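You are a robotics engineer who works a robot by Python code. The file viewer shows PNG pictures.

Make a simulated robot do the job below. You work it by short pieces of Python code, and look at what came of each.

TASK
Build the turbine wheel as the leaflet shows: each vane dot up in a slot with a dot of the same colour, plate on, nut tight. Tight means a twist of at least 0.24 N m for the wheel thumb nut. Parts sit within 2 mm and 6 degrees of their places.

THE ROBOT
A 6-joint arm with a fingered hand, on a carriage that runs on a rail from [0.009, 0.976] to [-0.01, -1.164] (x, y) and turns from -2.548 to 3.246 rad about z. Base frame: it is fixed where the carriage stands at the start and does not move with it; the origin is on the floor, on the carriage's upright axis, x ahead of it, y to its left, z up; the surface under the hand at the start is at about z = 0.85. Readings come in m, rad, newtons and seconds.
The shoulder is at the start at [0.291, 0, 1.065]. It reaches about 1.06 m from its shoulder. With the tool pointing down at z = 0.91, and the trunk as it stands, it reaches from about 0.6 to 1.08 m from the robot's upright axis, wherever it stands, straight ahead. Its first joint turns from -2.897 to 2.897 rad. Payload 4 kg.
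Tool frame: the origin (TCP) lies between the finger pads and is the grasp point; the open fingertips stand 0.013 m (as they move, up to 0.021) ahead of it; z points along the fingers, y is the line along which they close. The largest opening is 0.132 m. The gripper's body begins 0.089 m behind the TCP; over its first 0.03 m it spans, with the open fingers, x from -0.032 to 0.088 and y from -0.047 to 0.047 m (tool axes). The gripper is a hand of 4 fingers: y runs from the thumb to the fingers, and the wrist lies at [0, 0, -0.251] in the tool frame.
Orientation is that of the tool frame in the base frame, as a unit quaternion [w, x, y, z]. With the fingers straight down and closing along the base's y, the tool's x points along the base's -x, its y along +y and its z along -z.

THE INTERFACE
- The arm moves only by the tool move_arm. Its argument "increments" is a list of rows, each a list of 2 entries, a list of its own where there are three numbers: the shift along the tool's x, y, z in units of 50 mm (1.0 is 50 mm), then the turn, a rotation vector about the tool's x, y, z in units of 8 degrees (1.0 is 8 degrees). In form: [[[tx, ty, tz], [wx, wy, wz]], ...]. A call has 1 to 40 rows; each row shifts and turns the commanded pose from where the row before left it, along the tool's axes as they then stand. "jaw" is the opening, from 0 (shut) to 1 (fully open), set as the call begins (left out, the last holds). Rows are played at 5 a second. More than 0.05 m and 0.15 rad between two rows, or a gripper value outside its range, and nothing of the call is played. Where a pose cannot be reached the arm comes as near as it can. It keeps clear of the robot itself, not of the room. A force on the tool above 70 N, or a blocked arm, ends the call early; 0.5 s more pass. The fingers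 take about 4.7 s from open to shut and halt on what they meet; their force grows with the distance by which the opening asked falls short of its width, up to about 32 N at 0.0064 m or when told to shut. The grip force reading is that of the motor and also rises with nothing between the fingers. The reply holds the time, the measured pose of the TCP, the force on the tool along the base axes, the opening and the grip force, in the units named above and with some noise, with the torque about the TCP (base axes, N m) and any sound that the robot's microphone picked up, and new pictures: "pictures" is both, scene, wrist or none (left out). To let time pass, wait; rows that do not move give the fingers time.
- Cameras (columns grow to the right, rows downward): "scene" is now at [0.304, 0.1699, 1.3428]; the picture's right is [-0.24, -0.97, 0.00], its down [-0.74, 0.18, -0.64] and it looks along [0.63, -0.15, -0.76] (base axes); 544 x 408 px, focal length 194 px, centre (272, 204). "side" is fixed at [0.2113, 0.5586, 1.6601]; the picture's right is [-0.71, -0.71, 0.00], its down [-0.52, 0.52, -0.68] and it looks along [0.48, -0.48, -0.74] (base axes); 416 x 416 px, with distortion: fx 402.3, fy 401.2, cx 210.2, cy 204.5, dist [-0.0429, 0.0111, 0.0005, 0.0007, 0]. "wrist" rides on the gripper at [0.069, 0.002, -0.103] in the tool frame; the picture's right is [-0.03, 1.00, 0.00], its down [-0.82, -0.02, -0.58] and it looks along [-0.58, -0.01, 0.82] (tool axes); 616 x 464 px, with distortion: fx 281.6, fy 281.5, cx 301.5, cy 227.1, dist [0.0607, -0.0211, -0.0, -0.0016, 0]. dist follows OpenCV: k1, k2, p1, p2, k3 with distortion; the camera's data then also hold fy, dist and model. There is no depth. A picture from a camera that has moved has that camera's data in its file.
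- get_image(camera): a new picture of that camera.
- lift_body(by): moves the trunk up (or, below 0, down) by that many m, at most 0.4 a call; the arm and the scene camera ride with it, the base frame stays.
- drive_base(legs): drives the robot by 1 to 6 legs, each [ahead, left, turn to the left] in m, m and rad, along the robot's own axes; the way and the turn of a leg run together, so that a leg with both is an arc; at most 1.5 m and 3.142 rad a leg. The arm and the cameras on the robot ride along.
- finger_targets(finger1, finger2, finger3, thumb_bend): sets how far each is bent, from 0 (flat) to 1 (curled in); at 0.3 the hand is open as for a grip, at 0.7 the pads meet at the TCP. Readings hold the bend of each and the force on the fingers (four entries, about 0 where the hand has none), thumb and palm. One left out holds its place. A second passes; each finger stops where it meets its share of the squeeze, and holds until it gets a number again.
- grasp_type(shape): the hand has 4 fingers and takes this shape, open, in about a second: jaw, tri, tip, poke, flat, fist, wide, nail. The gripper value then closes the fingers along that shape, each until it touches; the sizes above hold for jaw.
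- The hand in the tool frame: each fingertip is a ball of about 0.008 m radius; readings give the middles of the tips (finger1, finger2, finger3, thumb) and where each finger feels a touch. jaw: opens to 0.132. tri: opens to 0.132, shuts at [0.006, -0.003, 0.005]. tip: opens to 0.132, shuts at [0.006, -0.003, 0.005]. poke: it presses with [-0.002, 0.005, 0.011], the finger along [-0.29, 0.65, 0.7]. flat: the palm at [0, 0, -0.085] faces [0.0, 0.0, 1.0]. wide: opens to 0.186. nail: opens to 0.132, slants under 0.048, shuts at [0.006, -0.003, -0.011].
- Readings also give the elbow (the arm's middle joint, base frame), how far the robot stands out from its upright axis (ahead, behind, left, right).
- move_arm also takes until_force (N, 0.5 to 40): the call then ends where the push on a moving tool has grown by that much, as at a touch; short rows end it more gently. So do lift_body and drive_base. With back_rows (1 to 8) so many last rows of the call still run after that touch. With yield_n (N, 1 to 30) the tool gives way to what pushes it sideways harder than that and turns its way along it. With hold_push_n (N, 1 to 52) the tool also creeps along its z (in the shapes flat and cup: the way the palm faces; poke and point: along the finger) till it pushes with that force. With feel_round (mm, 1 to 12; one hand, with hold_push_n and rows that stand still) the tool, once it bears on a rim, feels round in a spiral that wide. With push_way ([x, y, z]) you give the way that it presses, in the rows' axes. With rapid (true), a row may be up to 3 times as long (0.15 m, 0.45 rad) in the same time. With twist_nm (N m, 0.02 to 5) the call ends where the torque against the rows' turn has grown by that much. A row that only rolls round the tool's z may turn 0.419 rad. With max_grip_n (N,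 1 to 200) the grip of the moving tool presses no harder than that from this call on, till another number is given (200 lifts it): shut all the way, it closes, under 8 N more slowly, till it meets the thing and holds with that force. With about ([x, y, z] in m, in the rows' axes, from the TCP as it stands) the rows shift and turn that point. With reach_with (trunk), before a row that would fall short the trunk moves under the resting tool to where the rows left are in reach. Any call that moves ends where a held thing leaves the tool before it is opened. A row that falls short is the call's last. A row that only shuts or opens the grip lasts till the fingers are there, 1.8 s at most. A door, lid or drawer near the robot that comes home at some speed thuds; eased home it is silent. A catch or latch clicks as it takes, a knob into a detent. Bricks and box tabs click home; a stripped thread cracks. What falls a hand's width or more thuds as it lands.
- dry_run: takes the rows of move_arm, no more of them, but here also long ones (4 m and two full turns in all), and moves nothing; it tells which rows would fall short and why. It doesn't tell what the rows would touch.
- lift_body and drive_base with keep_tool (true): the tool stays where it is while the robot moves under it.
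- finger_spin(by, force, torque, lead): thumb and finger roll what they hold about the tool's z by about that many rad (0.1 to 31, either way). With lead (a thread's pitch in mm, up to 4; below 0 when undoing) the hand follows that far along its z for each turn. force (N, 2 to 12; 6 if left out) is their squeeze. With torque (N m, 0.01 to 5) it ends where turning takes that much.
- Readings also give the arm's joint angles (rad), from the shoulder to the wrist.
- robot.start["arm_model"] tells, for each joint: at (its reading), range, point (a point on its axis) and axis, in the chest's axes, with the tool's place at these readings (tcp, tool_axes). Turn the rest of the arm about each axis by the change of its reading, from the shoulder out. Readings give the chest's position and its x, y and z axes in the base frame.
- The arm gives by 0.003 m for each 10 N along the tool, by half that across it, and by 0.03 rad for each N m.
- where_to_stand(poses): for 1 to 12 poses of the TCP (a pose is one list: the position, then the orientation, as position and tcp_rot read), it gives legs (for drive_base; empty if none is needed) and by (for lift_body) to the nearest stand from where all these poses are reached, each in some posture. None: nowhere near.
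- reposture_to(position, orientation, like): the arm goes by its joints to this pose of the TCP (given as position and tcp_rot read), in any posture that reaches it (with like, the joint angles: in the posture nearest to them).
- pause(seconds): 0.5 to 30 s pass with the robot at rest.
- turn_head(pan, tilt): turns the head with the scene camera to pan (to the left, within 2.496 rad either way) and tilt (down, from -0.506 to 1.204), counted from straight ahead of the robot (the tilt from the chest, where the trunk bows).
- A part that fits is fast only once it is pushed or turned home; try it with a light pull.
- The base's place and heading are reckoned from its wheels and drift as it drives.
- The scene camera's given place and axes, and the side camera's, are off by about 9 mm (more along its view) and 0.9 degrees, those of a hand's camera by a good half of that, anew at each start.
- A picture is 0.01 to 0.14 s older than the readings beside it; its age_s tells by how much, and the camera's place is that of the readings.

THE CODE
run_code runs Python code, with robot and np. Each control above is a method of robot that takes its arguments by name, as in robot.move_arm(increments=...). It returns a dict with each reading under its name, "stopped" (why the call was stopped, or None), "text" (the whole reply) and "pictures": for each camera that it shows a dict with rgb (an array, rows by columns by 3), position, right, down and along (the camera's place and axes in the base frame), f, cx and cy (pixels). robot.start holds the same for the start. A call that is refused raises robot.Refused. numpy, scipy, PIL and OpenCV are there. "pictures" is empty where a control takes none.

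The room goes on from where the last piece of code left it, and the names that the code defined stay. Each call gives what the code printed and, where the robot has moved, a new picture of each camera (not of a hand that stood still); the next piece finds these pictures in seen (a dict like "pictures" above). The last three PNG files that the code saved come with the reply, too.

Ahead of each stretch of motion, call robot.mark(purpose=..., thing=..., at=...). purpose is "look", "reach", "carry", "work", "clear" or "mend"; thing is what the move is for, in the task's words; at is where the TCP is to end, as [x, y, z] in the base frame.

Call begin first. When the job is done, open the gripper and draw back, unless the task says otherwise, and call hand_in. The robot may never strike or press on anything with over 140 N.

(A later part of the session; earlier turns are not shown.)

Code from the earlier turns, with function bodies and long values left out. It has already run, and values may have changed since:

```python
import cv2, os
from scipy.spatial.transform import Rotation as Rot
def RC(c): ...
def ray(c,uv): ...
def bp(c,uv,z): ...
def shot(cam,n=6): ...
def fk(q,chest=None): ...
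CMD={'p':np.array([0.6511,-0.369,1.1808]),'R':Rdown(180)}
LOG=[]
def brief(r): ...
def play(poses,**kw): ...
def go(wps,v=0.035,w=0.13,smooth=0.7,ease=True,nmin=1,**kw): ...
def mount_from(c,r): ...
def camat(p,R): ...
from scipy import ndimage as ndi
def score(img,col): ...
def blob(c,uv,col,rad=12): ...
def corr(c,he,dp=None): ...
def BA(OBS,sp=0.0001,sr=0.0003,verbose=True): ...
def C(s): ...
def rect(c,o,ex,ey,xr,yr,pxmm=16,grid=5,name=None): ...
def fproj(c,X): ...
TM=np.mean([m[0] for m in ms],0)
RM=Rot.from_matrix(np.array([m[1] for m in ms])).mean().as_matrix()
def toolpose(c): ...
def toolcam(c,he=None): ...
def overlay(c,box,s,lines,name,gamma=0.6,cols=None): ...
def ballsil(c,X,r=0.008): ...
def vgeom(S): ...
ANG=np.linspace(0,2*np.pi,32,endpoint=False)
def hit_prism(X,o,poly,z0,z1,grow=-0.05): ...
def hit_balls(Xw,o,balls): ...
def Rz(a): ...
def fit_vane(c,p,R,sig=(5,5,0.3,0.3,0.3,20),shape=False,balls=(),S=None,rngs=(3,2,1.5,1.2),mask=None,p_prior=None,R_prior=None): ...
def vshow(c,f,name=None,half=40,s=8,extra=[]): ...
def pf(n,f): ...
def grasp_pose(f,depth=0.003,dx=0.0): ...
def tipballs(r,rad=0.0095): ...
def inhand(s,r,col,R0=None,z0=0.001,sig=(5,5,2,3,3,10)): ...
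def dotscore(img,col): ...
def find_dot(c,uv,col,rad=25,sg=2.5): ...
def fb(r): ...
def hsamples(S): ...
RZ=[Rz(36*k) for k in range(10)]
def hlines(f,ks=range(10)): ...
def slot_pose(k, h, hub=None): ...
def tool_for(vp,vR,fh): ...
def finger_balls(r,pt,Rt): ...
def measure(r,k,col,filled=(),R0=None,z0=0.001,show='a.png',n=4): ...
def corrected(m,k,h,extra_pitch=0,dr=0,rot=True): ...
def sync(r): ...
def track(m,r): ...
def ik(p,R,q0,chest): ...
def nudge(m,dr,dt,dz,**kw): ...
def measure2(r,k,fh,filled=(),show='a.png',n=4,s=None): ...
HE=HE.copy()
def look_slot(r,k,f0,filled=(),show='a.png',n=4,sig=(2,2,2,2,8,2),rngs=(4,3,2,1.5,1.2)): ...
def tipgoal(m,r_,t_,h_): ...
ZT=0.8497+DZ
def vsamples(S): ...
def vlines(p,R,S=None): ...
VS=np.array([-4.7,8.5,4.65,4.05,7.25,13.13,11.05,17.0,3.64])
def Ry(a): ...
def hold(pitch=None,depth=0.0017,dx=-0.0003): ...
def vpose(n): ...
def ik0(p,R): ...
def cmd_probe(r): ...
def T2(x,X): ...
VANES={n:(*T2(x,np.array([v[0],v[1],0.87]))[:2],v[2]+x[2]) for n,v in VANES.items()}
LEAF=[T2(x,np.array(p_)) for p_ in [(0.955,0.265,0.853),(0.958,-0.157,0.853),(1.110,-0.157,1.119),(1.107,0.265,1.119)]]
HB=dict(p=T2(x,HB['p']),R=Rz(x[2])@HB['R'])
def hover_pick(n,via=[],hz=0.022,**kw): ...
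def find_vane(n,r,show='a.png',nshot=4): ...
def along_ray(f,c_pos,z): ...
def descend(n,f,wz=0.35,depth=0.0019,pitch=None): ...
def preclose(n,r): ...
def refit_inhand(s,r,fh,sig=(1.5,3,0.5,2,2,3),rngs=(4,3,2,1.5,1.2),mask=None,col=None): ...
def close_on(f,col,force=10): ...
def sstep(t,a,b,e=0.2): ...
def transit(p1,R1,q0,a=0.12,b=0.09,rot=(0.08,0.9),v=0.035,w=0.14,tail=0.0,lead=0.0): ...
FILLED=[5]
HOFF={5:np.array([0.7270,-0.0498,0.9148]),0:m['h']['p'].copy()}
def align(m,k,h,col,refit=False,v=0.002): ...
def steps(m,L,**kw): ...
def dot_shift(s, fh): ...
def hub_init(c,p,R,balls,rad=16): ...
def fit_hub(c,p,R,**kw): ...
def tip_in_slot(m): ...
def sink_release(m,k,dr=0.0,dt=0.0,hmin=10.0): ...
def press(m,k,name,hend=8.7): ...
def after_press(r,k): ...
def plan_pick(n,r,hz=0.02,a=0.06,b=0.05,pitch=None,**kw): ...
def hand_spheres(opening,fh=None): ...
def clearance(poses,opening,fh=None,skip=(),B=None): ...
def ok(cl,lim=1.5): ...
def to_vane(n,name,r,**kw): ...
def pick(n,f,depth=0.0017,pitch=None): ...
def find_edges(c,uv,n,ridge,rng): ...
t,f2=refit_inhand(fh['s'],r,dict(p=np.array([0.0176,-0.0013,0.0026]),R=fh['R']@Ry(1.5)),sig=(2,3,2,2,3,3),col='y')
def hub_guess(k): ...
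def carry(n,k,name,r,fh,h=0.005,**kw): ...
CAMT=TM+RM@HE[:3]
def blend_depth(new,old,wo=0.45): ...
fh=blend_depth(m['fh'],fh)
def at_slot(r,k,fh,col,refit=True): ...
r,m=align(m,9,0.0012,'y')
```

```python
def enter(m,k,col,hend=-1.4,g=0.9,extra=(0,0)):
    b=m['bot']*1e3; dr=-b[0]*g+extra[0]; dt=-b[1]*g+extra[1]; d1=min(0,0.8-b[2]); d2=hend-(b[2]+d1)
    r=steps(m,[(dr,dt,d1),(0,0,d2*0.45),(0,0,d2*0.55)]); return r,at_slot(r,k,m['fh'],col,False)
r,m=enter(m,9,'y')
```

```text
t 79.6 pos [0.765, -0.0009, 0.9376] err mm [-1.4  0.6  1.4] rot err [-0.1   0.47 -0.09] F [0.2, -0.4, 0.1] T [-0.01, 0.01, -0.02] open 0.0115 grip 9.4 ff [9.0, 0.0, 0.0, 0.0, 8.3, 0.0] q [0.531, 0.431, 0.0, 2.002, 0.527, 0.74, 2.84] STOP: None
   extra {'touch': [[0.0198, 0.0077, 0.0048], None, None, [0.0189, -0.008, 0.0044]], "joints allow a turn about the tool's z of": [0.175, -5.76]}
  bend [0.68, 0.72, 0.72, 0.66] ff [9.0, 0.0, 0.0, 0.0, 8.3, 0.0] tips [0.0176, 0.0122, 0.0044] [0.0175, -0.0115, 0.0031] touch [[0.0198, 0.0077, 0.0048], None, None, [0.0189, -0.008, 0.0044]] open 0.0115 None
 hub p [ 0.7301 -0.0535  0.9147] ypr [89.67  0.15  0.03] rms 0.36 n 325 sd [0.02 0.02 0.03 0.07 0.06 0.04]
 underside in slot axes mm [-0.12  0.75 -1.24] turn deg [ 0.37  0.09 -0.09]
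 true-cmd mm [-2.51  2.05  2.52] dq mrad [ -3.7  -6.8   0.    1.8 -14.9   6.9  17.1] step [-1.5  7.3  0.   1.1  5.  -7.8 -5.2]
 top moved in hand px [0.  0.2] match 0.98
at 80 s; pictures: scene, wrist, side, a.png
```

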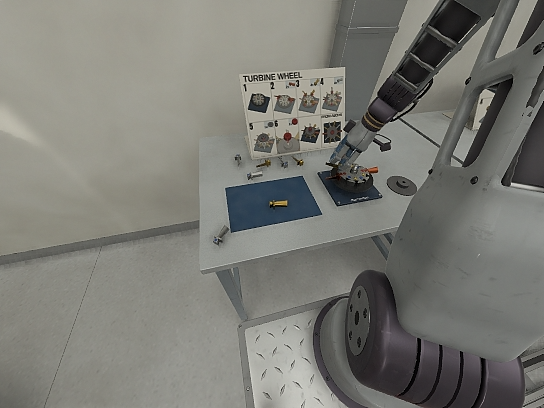

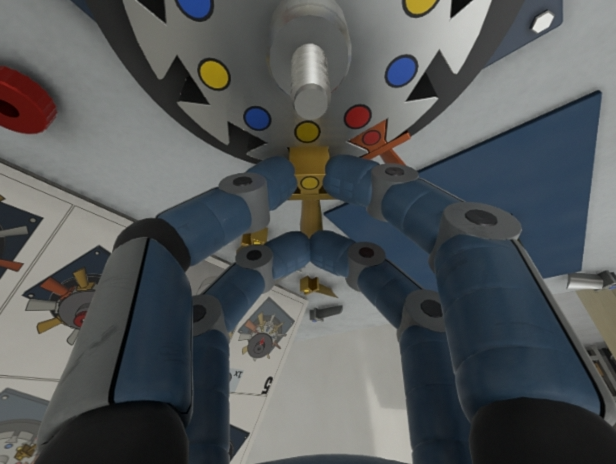

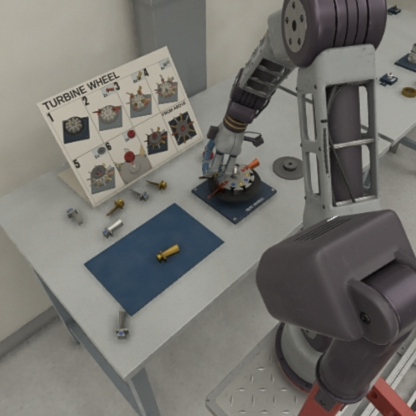

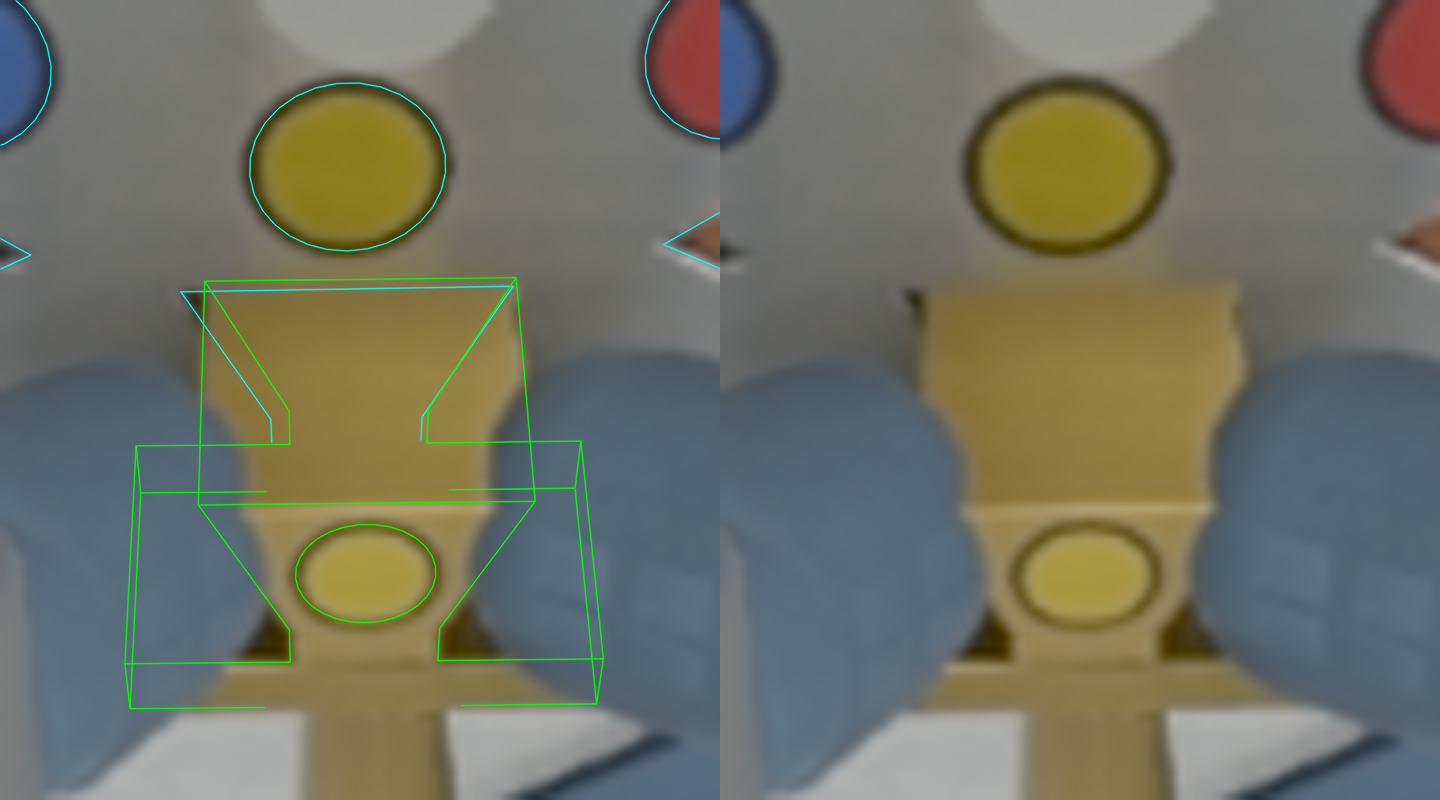

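```python
def sink(m,k,col,r,hmin=9.8):
    ft=np.array(r['fingertips']); hz=min((m['Rs'].T@(m['pt']+m['Rt']@ft[i]-m['h']['p']))[2] for i in (0,3))*1e3
    dz=min(-0.5,hmin-hz); b=m['bot']*1e3; n=max(2,int(np.ceil(-dz/1.6)))
    r=steps(m,[(-0.8*b[0],-0.8*b[1],dz/n*0.6)]+[(0,0,dz*(1-0.6/n)/(n-1))]*(n-1)); return r,at_slot(r,k,m['fh'],col,False)
def is_in(m,r): return m['bot'][2]<-3.0 and abs(m['d'][1])<1.5 and abs(m['d'][0])<3 and r['contact_force'][2]<4
def release(m,k):
    tip=tip_in_slot(m)*1e3; p0=CMD['p']; pa=p0+m['Rs']@(np.array([48.5,0,21.0])-tip)*1e-3; lift=np.array([0,0,max(0,9.7-tip[2])*1e-3])
    r=play([(p0,CMD['R']),(p0+(pa-p0)*[.3,.3,.55],CMD['R']),(pa,CMD['R'])],jaw=0.165); fb(r)
    return r,look_slot(r,k,(np.array([0.0488,0,0.008]),Ry(10)),filled=FILLED,show='b.png')
def finish(m,k,name):
    r,m2=release(m,k); assert m2['fs'][0][2]<0.0125
    r=press(m2,k,name); after_press(r,k); FILLED.append(k); return r
r,m=sink(m,9,'y',r); os.rename('a.png','c.png')
if is_in(m,r): r=finish(m,9,'first yellow-dot vane')
```

```text
t 80.5 pos [0.7663, -0.0013, 0.9325] err mm [-0.7  0.5  0.2] rot err [-0.1   0.47 -0.09] F [0.5, -0.4, 1.4] T [-0.06, 0.03, 0.01] open 0.0115 grip 9.7 ff [10.0, 0.1, 0.0, 0.1, 9.5, 0.0] q [0.529, 0.44, 0.0, 2.002, 0.532, 0.731, 2.833] STOP: None
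   extra {'touch': [[0.0199, 0.0082, 0.0051], None, None, [0.0202, -0.0088, 0.004]], "joints allow a turn about the tool's z of": [0.175, -5.76]}
  bend [0.68, 0.72, 0.72, 0.66] ff [10.0, 0.1, 0.0, 0.1, 9.5, 0.0] tips [0.0176, 0.0122, 0.0044] [0.0175, -0.0115, 0.0031] touch [[0.0199, 0.0082, 0.0051], None, None, [0.0202, -0.0088, 0.004]] open 0.0115 None
 hub p [ 0.7303 -0.0525  0.9157] ypr [89.63  0.21  0.06] rms 0.36 n 310 sd [0.02 0.02 0.03 0.07 0.06 0.04]
 underside in slot axes mm [ 0.22  0.06 -5.45] turn deg [ 0.37 -0.   -0.03]
 true-cmd mm [-2.3   2.2   2.27] dq mrad [ -5.7  -5.4   0.    1.1 -14.7   5.1  16.6] step [-0.1  7.7  0.   0.7  4.9 -7.2 -6.5]
 top moved in hand px [0. 0.] match 0.95
at 80 s; pictures: scene, wrist, side, c.png
```

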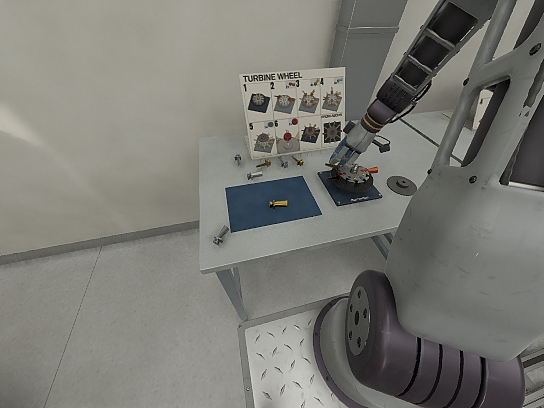

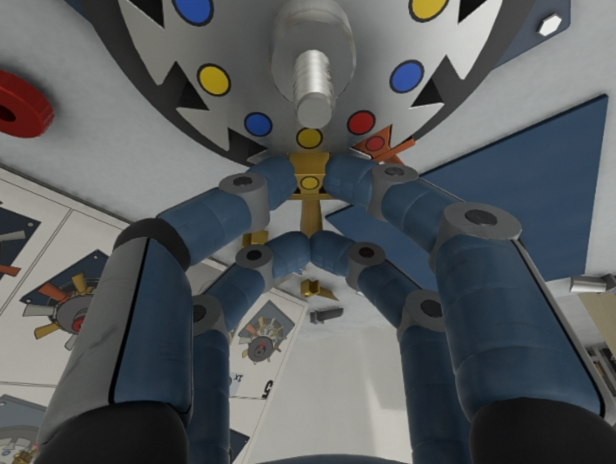

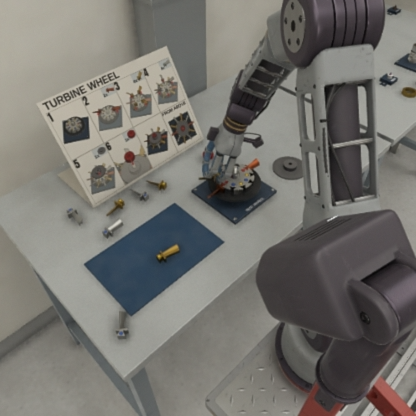

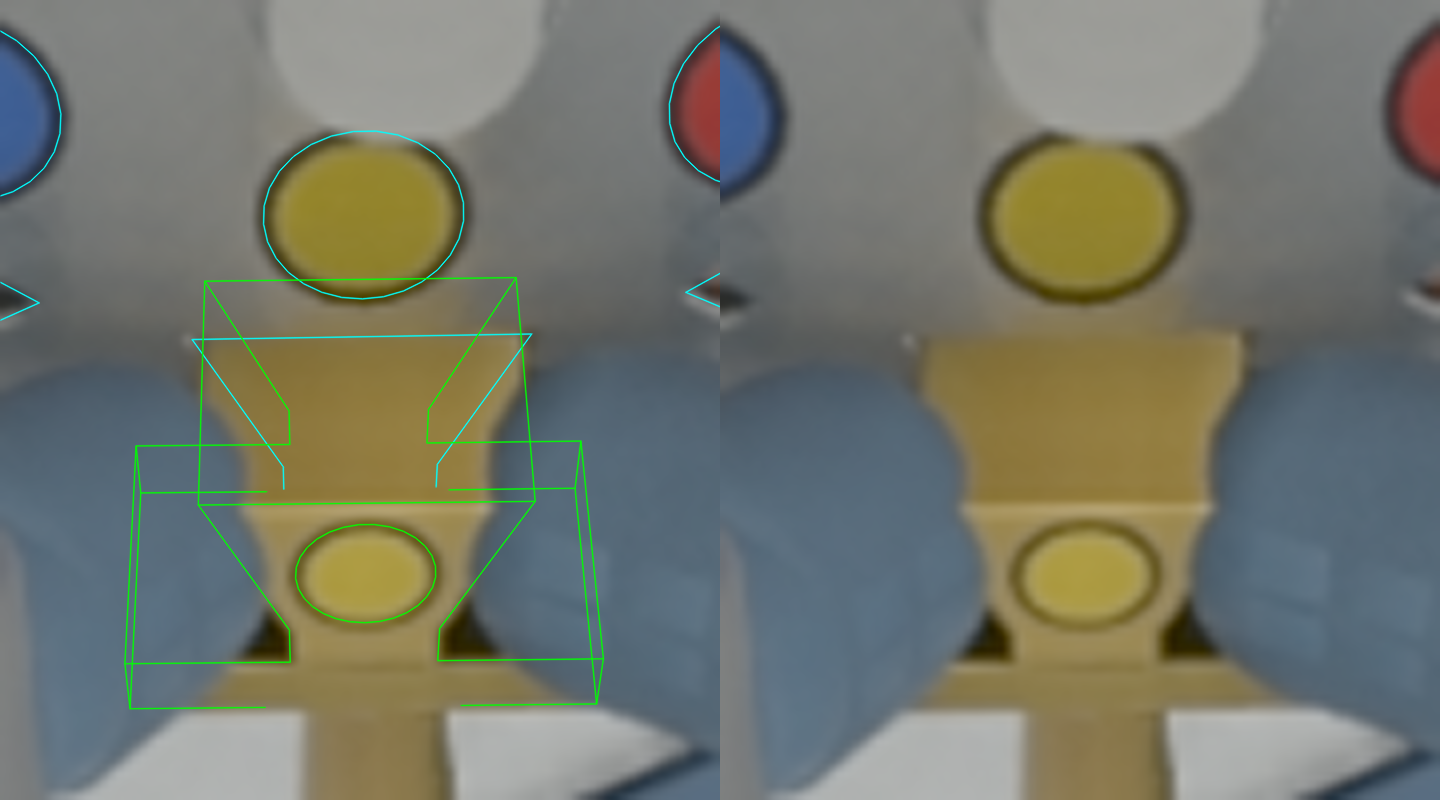

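```python
def is_in(m,r): return m['bot'][2]<-0.003 and abs(m['d'][1])<1.5 and abs(m['d'][0])<3 and r['contact_force'][2]<4
r=finish(m,9,'first yellow-dot vane')
```

```text
t 82.4 pos [0.767, -0.0018, 0.9444] err mm [-1.1 -0.7 -0.2] rot err [-0.2   0.42 -0.11] F [-0.2, 0.4, -0.1] T [0.0, 0.01, 0.01] open 0.0208 grip 0.1 ff [0.1, 0.1, 0.1, 0.1, 0.0, 0.1] q [0.527, 0.422, 0.0, 1.991, 0.517, 0.754, 2.857] STOP: None
   extra {"joints allow a turn about the tool's z of": [0.175, -5.76]}
  bend [0.64, 0.65, 0.64, 0.64] ff [0.1, 0.1, 0.1, 0.1, 0.0, 0.1] tips [0.0173, 0.0176, 0.0049] [0.0179, -0.0183, 0.0044] touch None open 0.0208 None
 hub p [ 0.7298 -0.0526  0.9155] ypr [89.79 -0.09  0.13] rms 0.26 n 284 sd [0.03 0.03 0.04 0.09 0.08 0.05]
 dot [49.28 -0.02  6.39] back-bottom [42.    0.13 -9.7 ] turn [0.5 8.6 0. ] rms 0.19 tips [49.5 18.  20.6] [ 48.8 -17.9  21.2]
t 84.9 pos [0.7644, -0.0029, 0.9331] err mm [-1.5  0.6  0.1] rot err [-0.21  0.67 -0.07] F [-0.6, -0.4, 0.7] T [0.04, -0.04, -0.01] open 0.0001 grip 7.4 ff [0.0, 0.1, 0.0, 0.1, 0.1, 0.1] q [0.532, 0.44, 0.0, 2.0, 0.531, 0.735, 2.833] STOP: None
   extra {"joints allow a turn about the tool's z of": [0.175, -5.76]}
  bend [0.71, 0.71, 0.71, 0.7] ff [0.0, 0.1, 0.0, 0.1, 0.1, 0.1] tips [0.0182, 0.0058, 0.0052] [0.0178, -0.0051, 0.0058] touch None open 0.0001 None
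 tip [45.9  0.1  9.3]
at 85 s; pictures: scene, wrist, side, b.png, a.png
```

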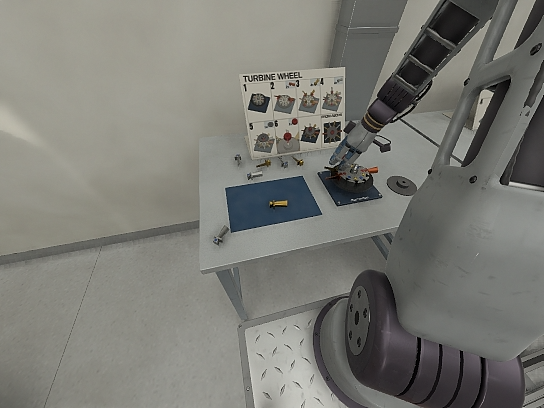

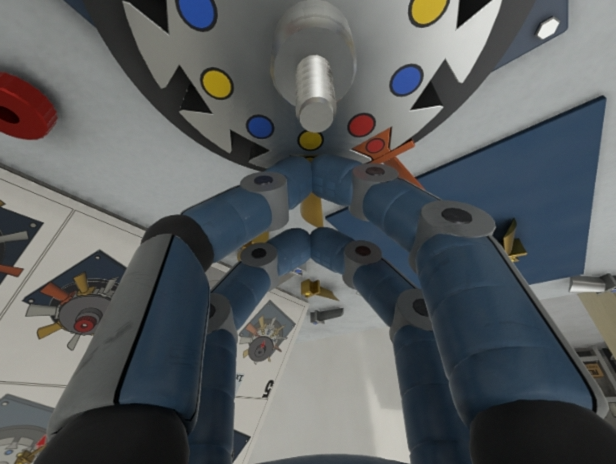

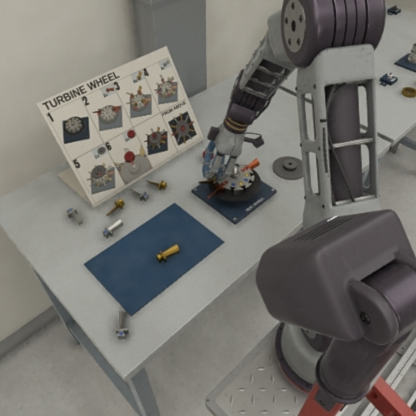

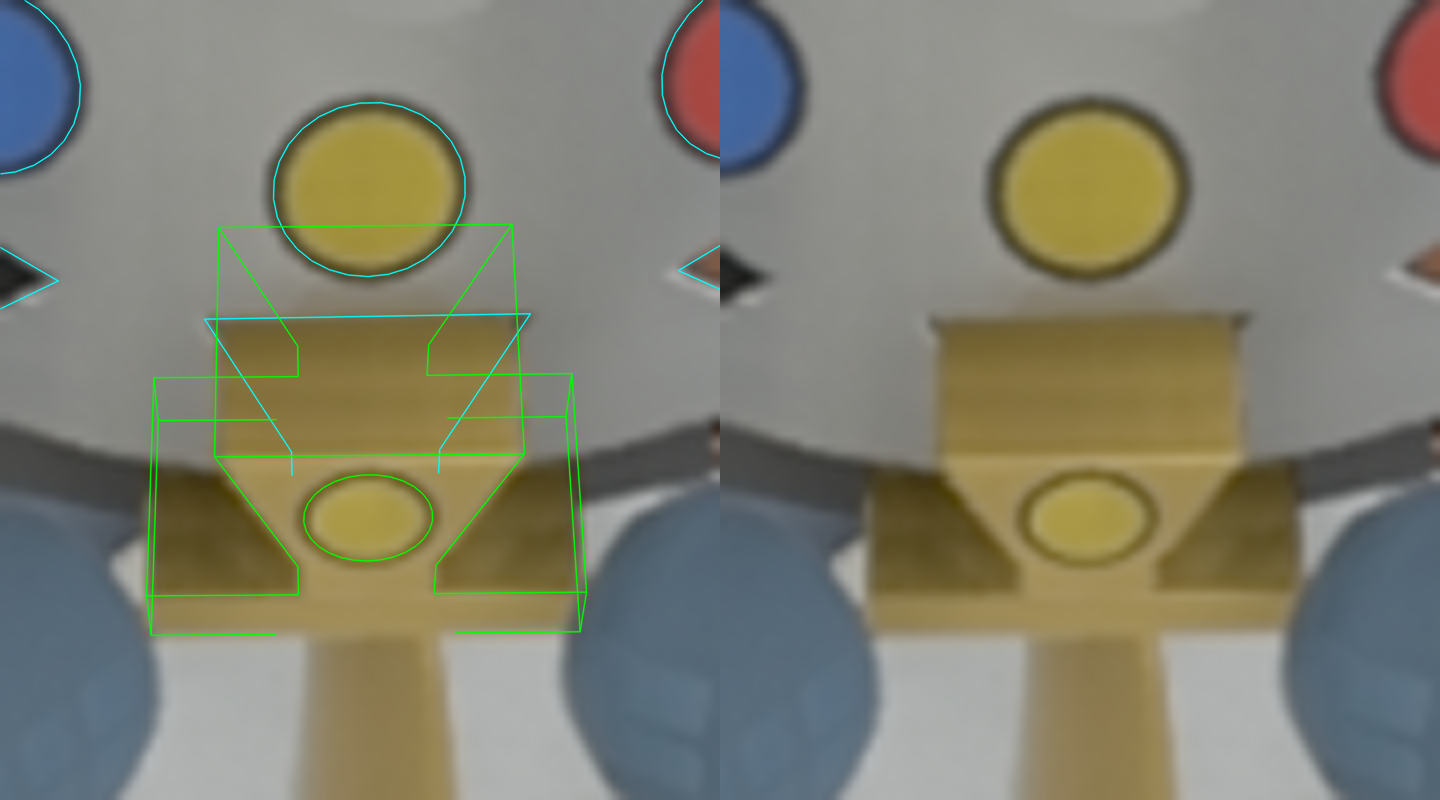

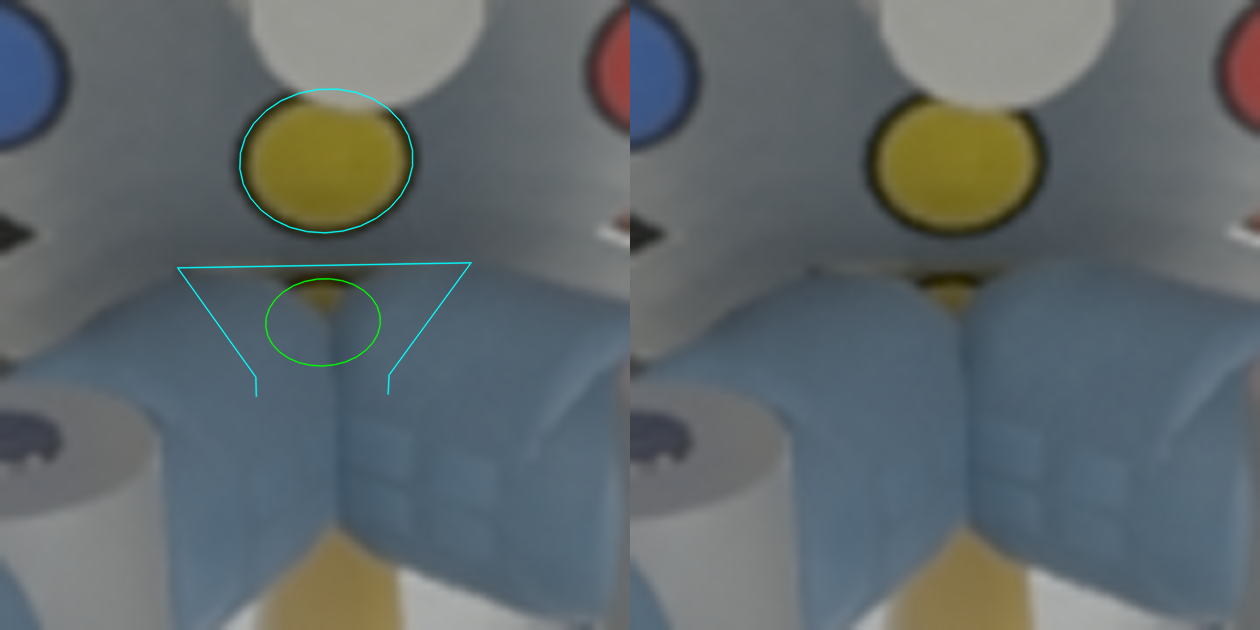

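```python
c=C('w3'); f=fit_vane(c,bp(c,(604,25),ZT+0.0172),Rz(104),sig=(2,2,0.3,.15,.15,20),rngs=(5,4,3,2,1.5)); pf('Y2 w3',f)
c=C('w2'); f=fit_vane(c,bp(c,(603,66),ZT+0.0172),Rz(104),sig=(2,2,0.3,.15,.15,20),rngs=(5,4,3,2,1.5)); pf('Y2 w2',f)
# leaflet's lower edge from earlier wrist pictures
print(bp(C('w2'),[(381,351),(440,291),(560,165),(615,109)],ZT+0.001)); print(bp(C('w1'),[(304,292),(440,264)],ZT+0.001))
VANES['Y2']=(f['p'][0]+0.001,f['p'][1],f['ypr'][0])
poses,gp=plan_pick('Y2',r)
```

```text
Y2 w3 p [0.9136 0.2032 0.8684] ypr [101.94  -0.36  -0.05] rms 0.30 n 164 sd [0.18 0.09 0.24 0.11 0.12 0.14]
Y2 w2 p [0.9137 0.2032 0.8684] ypr [102.51  -0.13  -0.07] rms 0.39 n 242 sd [0.22 0.06 0.25 0.1  0.13 0.13]
[[ 0.9658 -0.1621  0.8528]
 [ 0.9672 -0.0267  0.8528]
 [ 0.9631  0.141   0.8528]
 [ 0.9635  0.1893  0.8528]]
[[ 0.9622 -0.1569  0.8528]
 [ 0.96    0.0321  0.8528]]
 plan rows 13 turn 49 j7 [2.64 2.87] j6 min 0.75 max dq 0.08 top z 0.963
{'stud': (44.7, 0), 'hub': (20.8, 0), 'seated': (19.6, (0, 0)), 'leaflet': (16.0, 11), 'vanes': (11.9, (11, 'Y2'))}
at the grasp {'stud': (223.8, 0), 'hub': (171.8, 0), 'seated': (139.4, (0, 9)), 'leaflet': (6.0, 0), 'vanes': (13.8, (0, 'B2'))}
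at 85 s; pictures: none, as the robot has not moved
```

```python
for i in (0,1): LEAF[i]=LEAF[i]+[0.005,0,0]
r,f=to_vane('Y2','second yellow-dot vane',r)
assert f['rms']<0.36 and f['n']>150
r,fh=pick('Y2',f,depth=0.002)
```

```text
plan rows 13 turn 49 j7 [2.64 2.87] j6 min 0.75 max dq 0.08 top z 0.963
{'stud': (44.7, 0), 'hub': (20.8, 0), 'seated': (19.6, (0, 0)), 'leaflet': (19.7, 11), 'vanes': (11.9, (11, 'Y2'))}
at the grasp {'stud': (223.8, 0), 'hub': (171.8, 0), 'seated': (139.4, (0, 9)), 'leaflet': (10.0, 0), 'vanes': (13.8, (0, 'B2'))}
 clear {'stud': (44.7, 0), 'hub': (20.8, 0), 'seated': (19.6, (0, 0)), 'leaflet': (19.7, 11), 'vanes': (11.9, (11, 'Y2'))}
t 88.1 pos [0.9089, 0.2186, 0.898] err mm [-1.7  0.9  0.3] rot err [0.12 0.38 0.06] F [-0.2, 0.2, 1.6] T [0.0, -0.02, -0.01] open 0.0338 grip 0.0 ff [0.1, 0.0, 0.0, 0.1, 0.1, 0.0] q [0.061, 0.757, 0.0, 1.506, 0.379, 1.011, 2.634] STOP: None
   extra {"joints allow a turn about the tool's z of": [0.349, -5.585]}
Y2 p [0.9152 0.2018 0.8676] ypr [101.98   0.56  -0.12] rms 0.31 n 256 sd [0.03 0.1  0.13 0.11 0.1  0.11]
   start z 0.8686 moved [ 0.5 -1.4 -1. ] -0.5
t 89.2 pos [0.9115, 0.2154, 0.8765] err mm [-1.6 -0.3  0.6] rot err [0.15 0.14 0.06] F [-0.5, -0.2, -0.4] T [0.01, 0.02, -0.02] open 0.0338 grip 0.1 ff [0.1, 0.0, 0.1, 0.1, 0.0, 0.0] q [0.063, 0.794, 0.0, 1.506, 0.389, 0.976, 2.623] STOP: None
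   extra {"joints allow a turn about the tool's z of": [0.349, -5.585]}
Y2 p [0.9164 0.2028 0.8688] ypr [101.54   0.43  -0.09] rms 0.32 n 251 sd [0.03 0.1  0.1  0.11 0.1  0.11]
   start z 0.8686 moved [1.1 1.5 0.2] -0.4
   ball in vane axes [ 0.37  1.12 -1.79]  by table height: z -1.62
t 90.7 pos [0.9114, 0.2152, 0.8763] err mm [-1.7 -0.5  0.4] rot err [0.15 0.14 0.06] F [0.3, 0.7, -0.1] T [0.03, -0.01, 0.0] open 0.0107 grip 10.4 ff [10.8, 0.0, 0.0, 0.0, 8.9, 0.1] q [0.065, 0.794, 0.0, 1.506, 0.389, 0.976, 2.623] STOP: None
   extra {'mean force': [0.06, -0.04, -0.11], 'touch': [[0.0186, 0.0078, 0.0055], None, None, [0.0198, -0.0092, 0.0048]], "joints allow a turn about the tool's z of": [0.349, -5.585]}
  bend [0.68, 0.72, 0.72, 0.66] ff [10.8, 0.0, 0.0, 0.0, 8.9, 0.1] tips [0.0178, 0.0114, 0.005] [0.0187, -0.0133, 0.0048] touch [[0.0186, 0.0078, 0.0055], None, None, [0.0198, -0.0092, 0.0048]] open 0.0107 None
  in hand [12.11 -1.72  5.76] [-177.9  -30.3  179.1] rms 0.53 n 39 shift (vane axes) [ 6.11  0.25 -0.34] turn [ 0.1 10.7 -1.2]
at 91 s; pictures: scene, wrist, side, b.png, a.png
```

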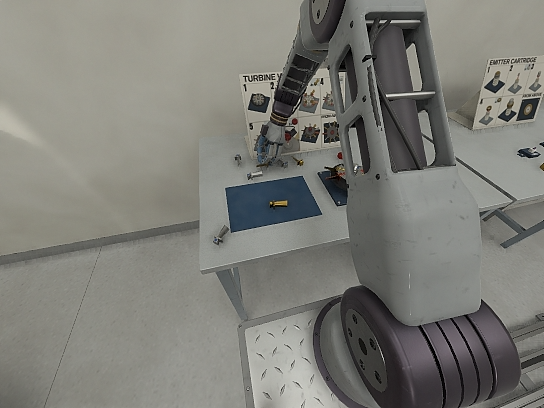

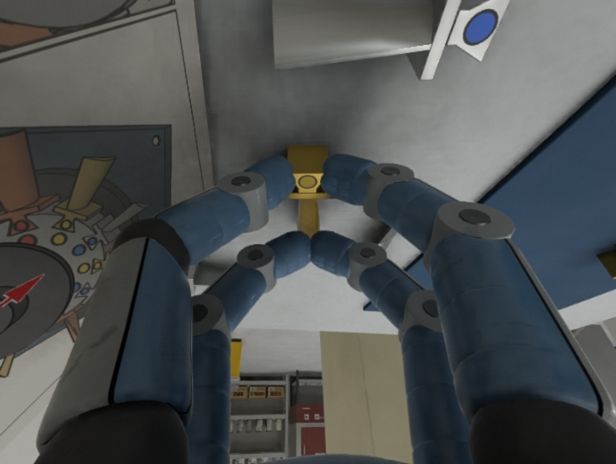

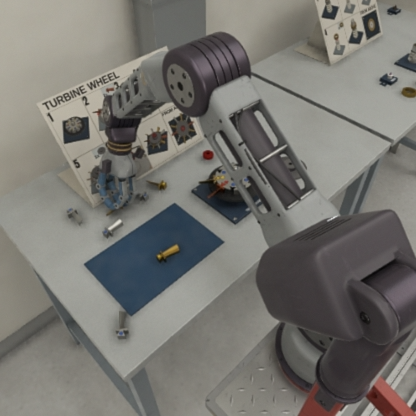

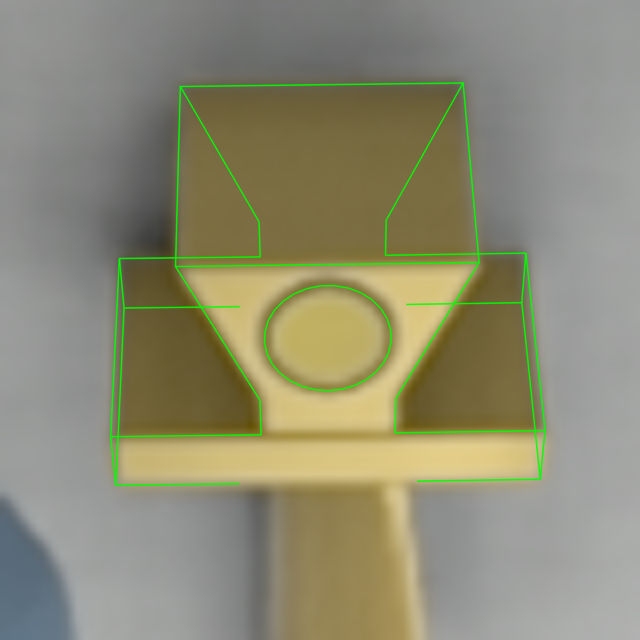

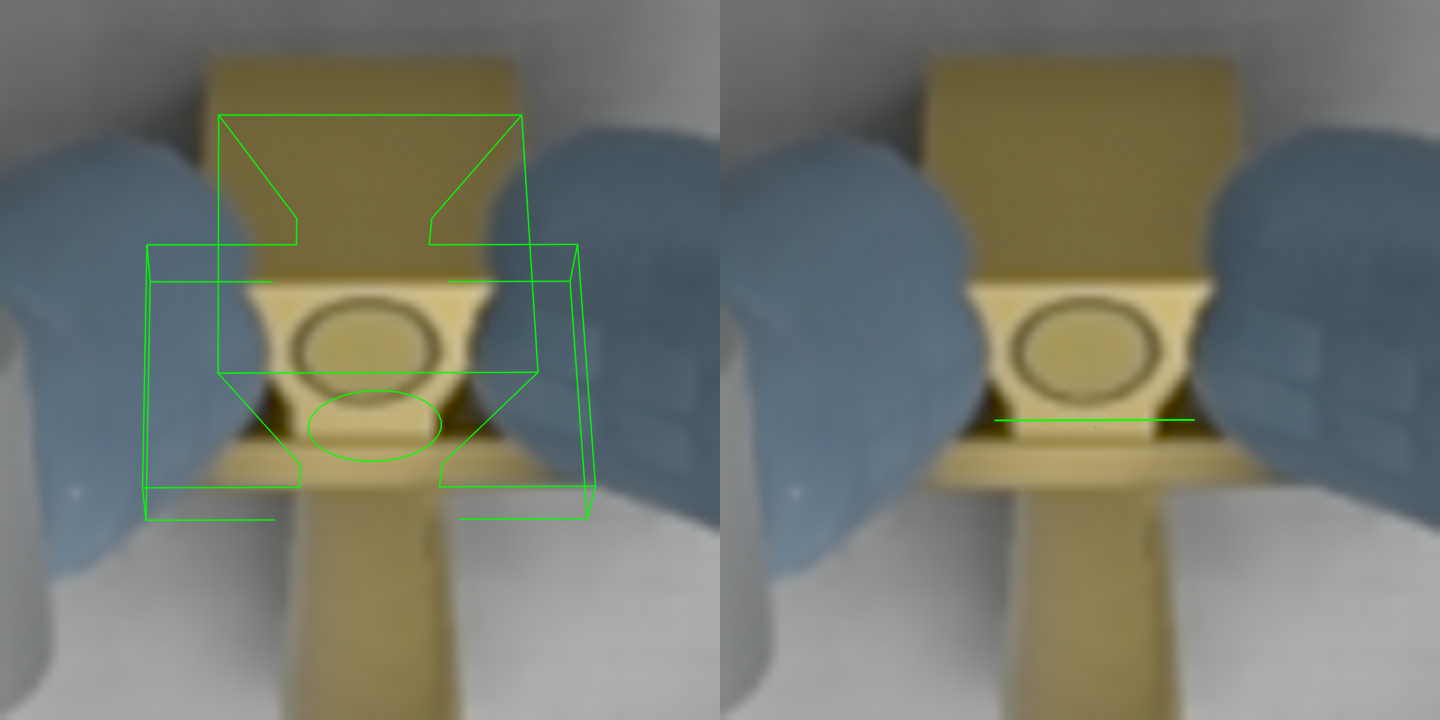

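```python
def find_ring(c,p,R,rad=12,rr=3.66,dz=0.43):
    Y=np.log(c['rgb']@np.array([.4,.4,.2])+8); ring=lambda r_:fproj(c,p+np.c_[r_*np.cos(ANG),r_*np.sin(ANG),0*ANG+dz]@R.T*1e-3)
    g=np.arange(-rad,rad+.01,0.5); dx,dy=np.meshgrid(g,g); smp=lambda U:ndi.map_coordinates(Y,[U[:,1]+dy[...,None],U[:,0]+dx[...,None]],order=1,mode='nearest')
    a,b,d=smp(ring(rr-0.85)),smp(ring(rr)),smp(ring(rr+0.85)); sc_=np.clip(np.minimum(a-b,d-b),-0.1,0.25).mean(-1)
    i=np.unravel_index(np.argmax(sc_),sc_.shape); uv=fproj(c,p)+[dx[i],dy[i]]; v=ray(c,uv)[0]; n=R[:,2]; o=c['position']
    return o+v*((p-o)@n)/(v@n),sc_[i]
def refit_inhand(s,r,fh,sig=(1.5,3,1.0,2,2,3),rngs=(4,3,2,1.5,1.2),mask=None,col=None):
    t=toolcam(s); p,q=find_ring(t,fh['p'],fh['R'],10)
    balls=[(np.array(x)+[dx,-0.0008,0],0.0088) for x in r['fingertips'] for dx in (-0.001,0.002)]
    f=fit_vane(t,p,fh['R'],sig=sig,balls=balls,rngs=rngs,mask=mask)
    print('  in hand',np.round(f['p']*1e3,2),np.round(f['ypr'],1),'ring %.2f rms %.2f n %.0f'%(q,f['rms'],f['n']),'shift (vane axes)',np.round(fh['R'].T@(f['p']-fh['p'])*1e3,2),'turn',np.round(np.degrees(Rot.from_matrix(fh['R'].T@f['R']).as_rotvec()),1))
    return t,f
def find_vane(n,r,show='a.png',nshot=4):
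    s=shot('wrist',nshot); c=C(s); pt,Rt=toolpose(s); p,R=vpose(n)
    p,q=find_ring(c,p,R,18); balls=finger_balls(r,pt,Rt)
    fs=[fit_vane(c,p,Rz(d)@R,sig=(0.6,0.6,0.7,.15,.15,20),balls=balls) for d in (-8,-4,0,4,8)]
    f=max(fs,key=lambda f:f['n']/(0.3+f['rms'])); pf(n,f); print('   ring %.2f'%q,'moved',np.round((f['p']-vpose(n)[0])*1e3,1),np.round(f['ypr'][0]-VANES[n][2],1))
    if show: vshow(c,f,show)
    f.update(pt=pt,Rt=Rt); return f
s=fh['s']; t,fh=refit_inhand(s,r,dict(p=np.array([0.0178,-0.0019,0.0033]),R=hold()['R'])); fh['s']=s
assert fh['rms']<0.35
r,m=carry('Y2',2,'second yellow-dot vane',r,fh,a=0.15,b=0.06)
```

```text
in hand [17.79 -2.25  3.06] [-178.4  -21.1 -179.9] ring 0.22 rms 0.22 n 84 shift (vane axes) [-0.07 -0.35  0.23] turn [ 0.6  2.1 -1.5]
 plan rows 18 turn 61 j7 [1.42 2.64] j6 min 0.98 max dq 0.14 top z 0.997
 clear {'stud': (22.9, 17), 'hub': (4.0, 17), 'seated': (26.6, (17, 0)), 'leaflet': (14.5, 0), 'vanes': (23.7, (0, 'B4'))}
t 94.8 pos [0.67, -0.0298, 0.9458] err mm [-1.4  2.  -0.2] rot err [ 0.22  0.17 -0.1 ] F [0.0, 0.2, -1.0] T [-0.01, 0.02, -0.04] open 0.0109 grip 9.9 ff [10.7, 0.0, 0.0, 0.0, 9.3, 0.0] q [0.471, 0.478, 0.0, 1.894, -0.056, 1.136, 1.421] STOP: None
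   extra {'touch': [[0.0192, 0.0081, 0.0057], None, None, [0.0201, -0.0092, 0.0036]], "joints allow a turn about the tool's z of": [1.571, -4.363]}
  bend [0.68, 0.72, 0.72, 0.66] ff [10.7, 0.0, 0.0, 0.0, 9.3, 0.0] tips [0.0178, 0.0114, 0.005] [0.0187, -0.0133, 0.0048] touch [[0.0192, 0.0081, 0.0057], None, None, [0.0201, -0.0092, 0.0036]] open 0.0109 None
  in hand [17.52 -2.08  3.45] [-178.8  -21.1  179.5] ring 0.22 rms 0.34 n 91 shift (vane axes) [ 0.39  0.17 -0.27] turn [-0.7 -0.1  0.4]
 hub p [ 0.7315 -0.0477  0.915 ] ypr [89.58 -0.12 -0.09] rms 0.22 n 315 sd [0.02 0.03 0.05 0.08 0.07 0.05]
 underside in slot axes mm [ 3.88 -1.98  6.32] turn deg [-0.82 -0.3   0.4 ]
 true-cmd mm [-4.6   0.66  1.41] dq mrad [-3.6 -7.2  0.   9.2  4.2 -0.9 -1.6] step [  -60.     39.7     0.   -116.1  -607.    411.  -1393.8]
at 95 s; pictures: scene, wrist, side, a.png
```

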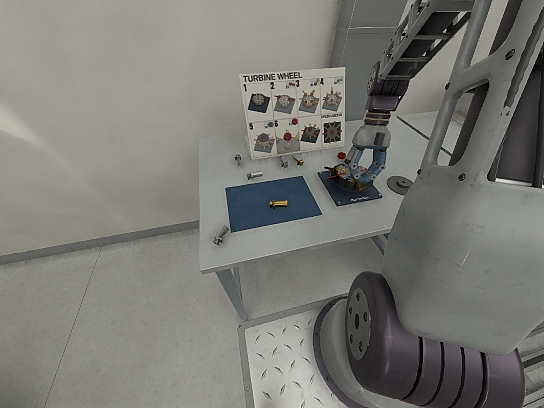

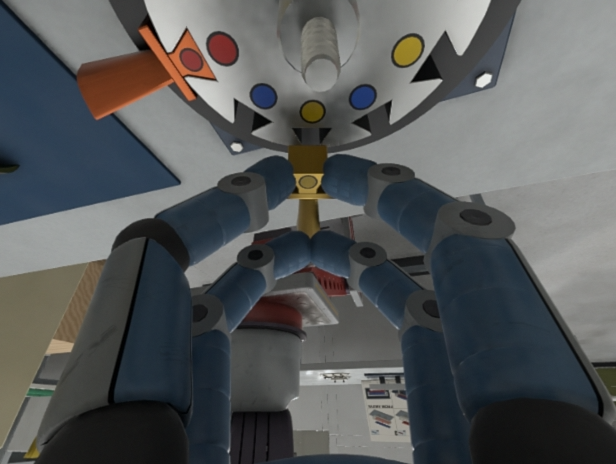

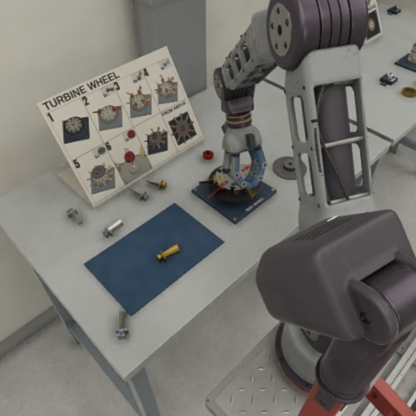

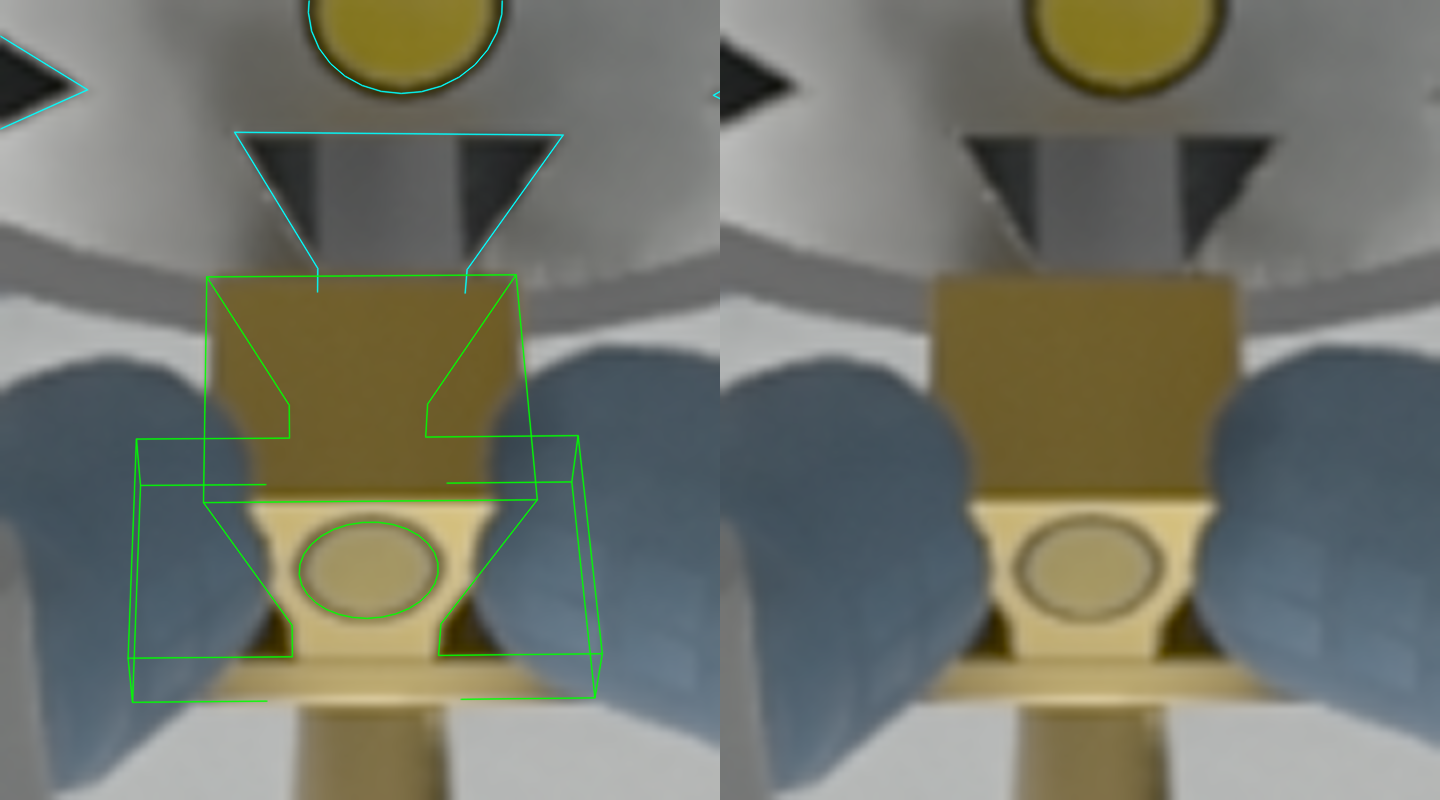

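```python
def insert(m,k,col,name,r):
    r,m=align(m,k,0.0012,col)
    if np.hypot(*m['bot'][:2])>0.002 and m['bot'][2]>0: r,m=align(m,k,0.001,col)
    r,m=enter(m,k,col)
    if abs(m['d'][1])>1.1 or abs(m['d'][0])>2.5 or r['contact_force'][2]>2.5 or np.hypot(*m['bot'][:2])>0.0014: print('NOT IN YET'); return r,m
    r,m=sink(m,k,col,r)
    if not is_in(m,r): print('NOT IN YET'); return r,m
    os.rename('a.png','c.png'); r=finish(m,k,name); print('DONE',k); return r,m
r,m=insert(m,2,'y','second yellow-dot vane',r)
```

```text
t 96.1 pos [0.6736, -0.0337, 0.9437] err mm [-0.9  0.7  2.9] rot err [0.17 0.22 0.36] F [0.7, 0.4, -0.7] T [-0.01, -0.04, 0.01] open 0.011 grip 10.2 ff [10.4, 0.2, 0.0, 0.0, 9.2, 0.0] q [0.468, 0.494, 0.0, 1.881, -0.073, 1.131, 1.436] STOP: None
   extra {'touch': [[0.0187, 0.0084, 0.006], None, None, [0.0201, -0.0087, 0.0043]], "joints allow a turn about the tool's z of": [1.571, -4.363]}
  bend [0.68, 0.72, 0.72, 0.66] ff [10.4, 0.2, 0.0, 0.0, 9.2, 0.0] tips [0.0178, 0.0114, 0.005] [0.0187, -0.0133, 0.0048] touch [[0.0187, 0.0084, 0.006], None, None, [0.0201, -0.0087, 0.0043]] open 0.011 None
 hub p [ 0.7314 -0.0491  0.9156] ypr [89.58 -0.02 -0.17] rms 0.27 n 292 sd [0.03 0.03 0.05 0.07 0.06 0.04]
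 underside in slot axes mm [-1.24  1.49  2.17] turn deg [ 0.14 -0.38  0.42]
 true-cmd mm [-3.81 -1.16  2.39] dq mrad [-3.5 -2.5  0.   0.5 -2.5  7.3 -6. ] step [ -3.1  11.4   0.   -4.3 -10.3 -13.2  19.4]
 top moved in hand px [0. 0.] match 0.99
t 97.2 pos [0.6727, -0.0326, 0.9391] err mm [-1.2  0.1  1.9] rot err [0.17 0.22 0.36] F [0.6, 0.5, -0.3] T [0.0, -0.05, -0.01] open 0.0114 grip 9.5 ff [11.0, 0.0, 0.0, 0.0, 9.4, 0.0] q [0.466, 0.496, 0.0, 1.888, -0.073, 1.121, 1.44] STOP: None
   extra {'touch': [[0.0194, 0.008, 0.006], None, None, [0.0189, -0.0093, 0.0037]], "joints allow a turn about the tool's z of": [1.571, -4.363]}
  bend [0.68, 0.72, 0.72, 0.66] ff [11.0, 0.0, 0.0, 0.0, 9.4, 0.0] tips [0.0178, 0.0114, 0.005] [0.0183, -0.0129, 0.0038] touch [[0.0194, 0.008, 0.006], None, None, [0.0189, -0.0093, 0.0037]] open 0.0114 None
 hub p [ 0.731  -0.049   0.9152] ypr [89.56  0.01 -0.28] rms 0.30 n 285 sd [0.03 0.03 0.05 0.07 0.06 0.04]
 underside in slot axes mm [-0.36  0.52 -1.12] turn deg [ 0.22 -0.34  0.44]
 true-cmd mm [-3.71 -1.58  2.68] dq mrad [-3.3 -3.7  0.   0.8 -3.   7.  -4.5] step [-2.2  3.1  0.   6.7  0.5 -9.7  2.5]
 top moved in hand px [0.8 1.4] match 0.96
NOT IN YET
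at 97 s; pictures: scene, wrist, side, a.png
```

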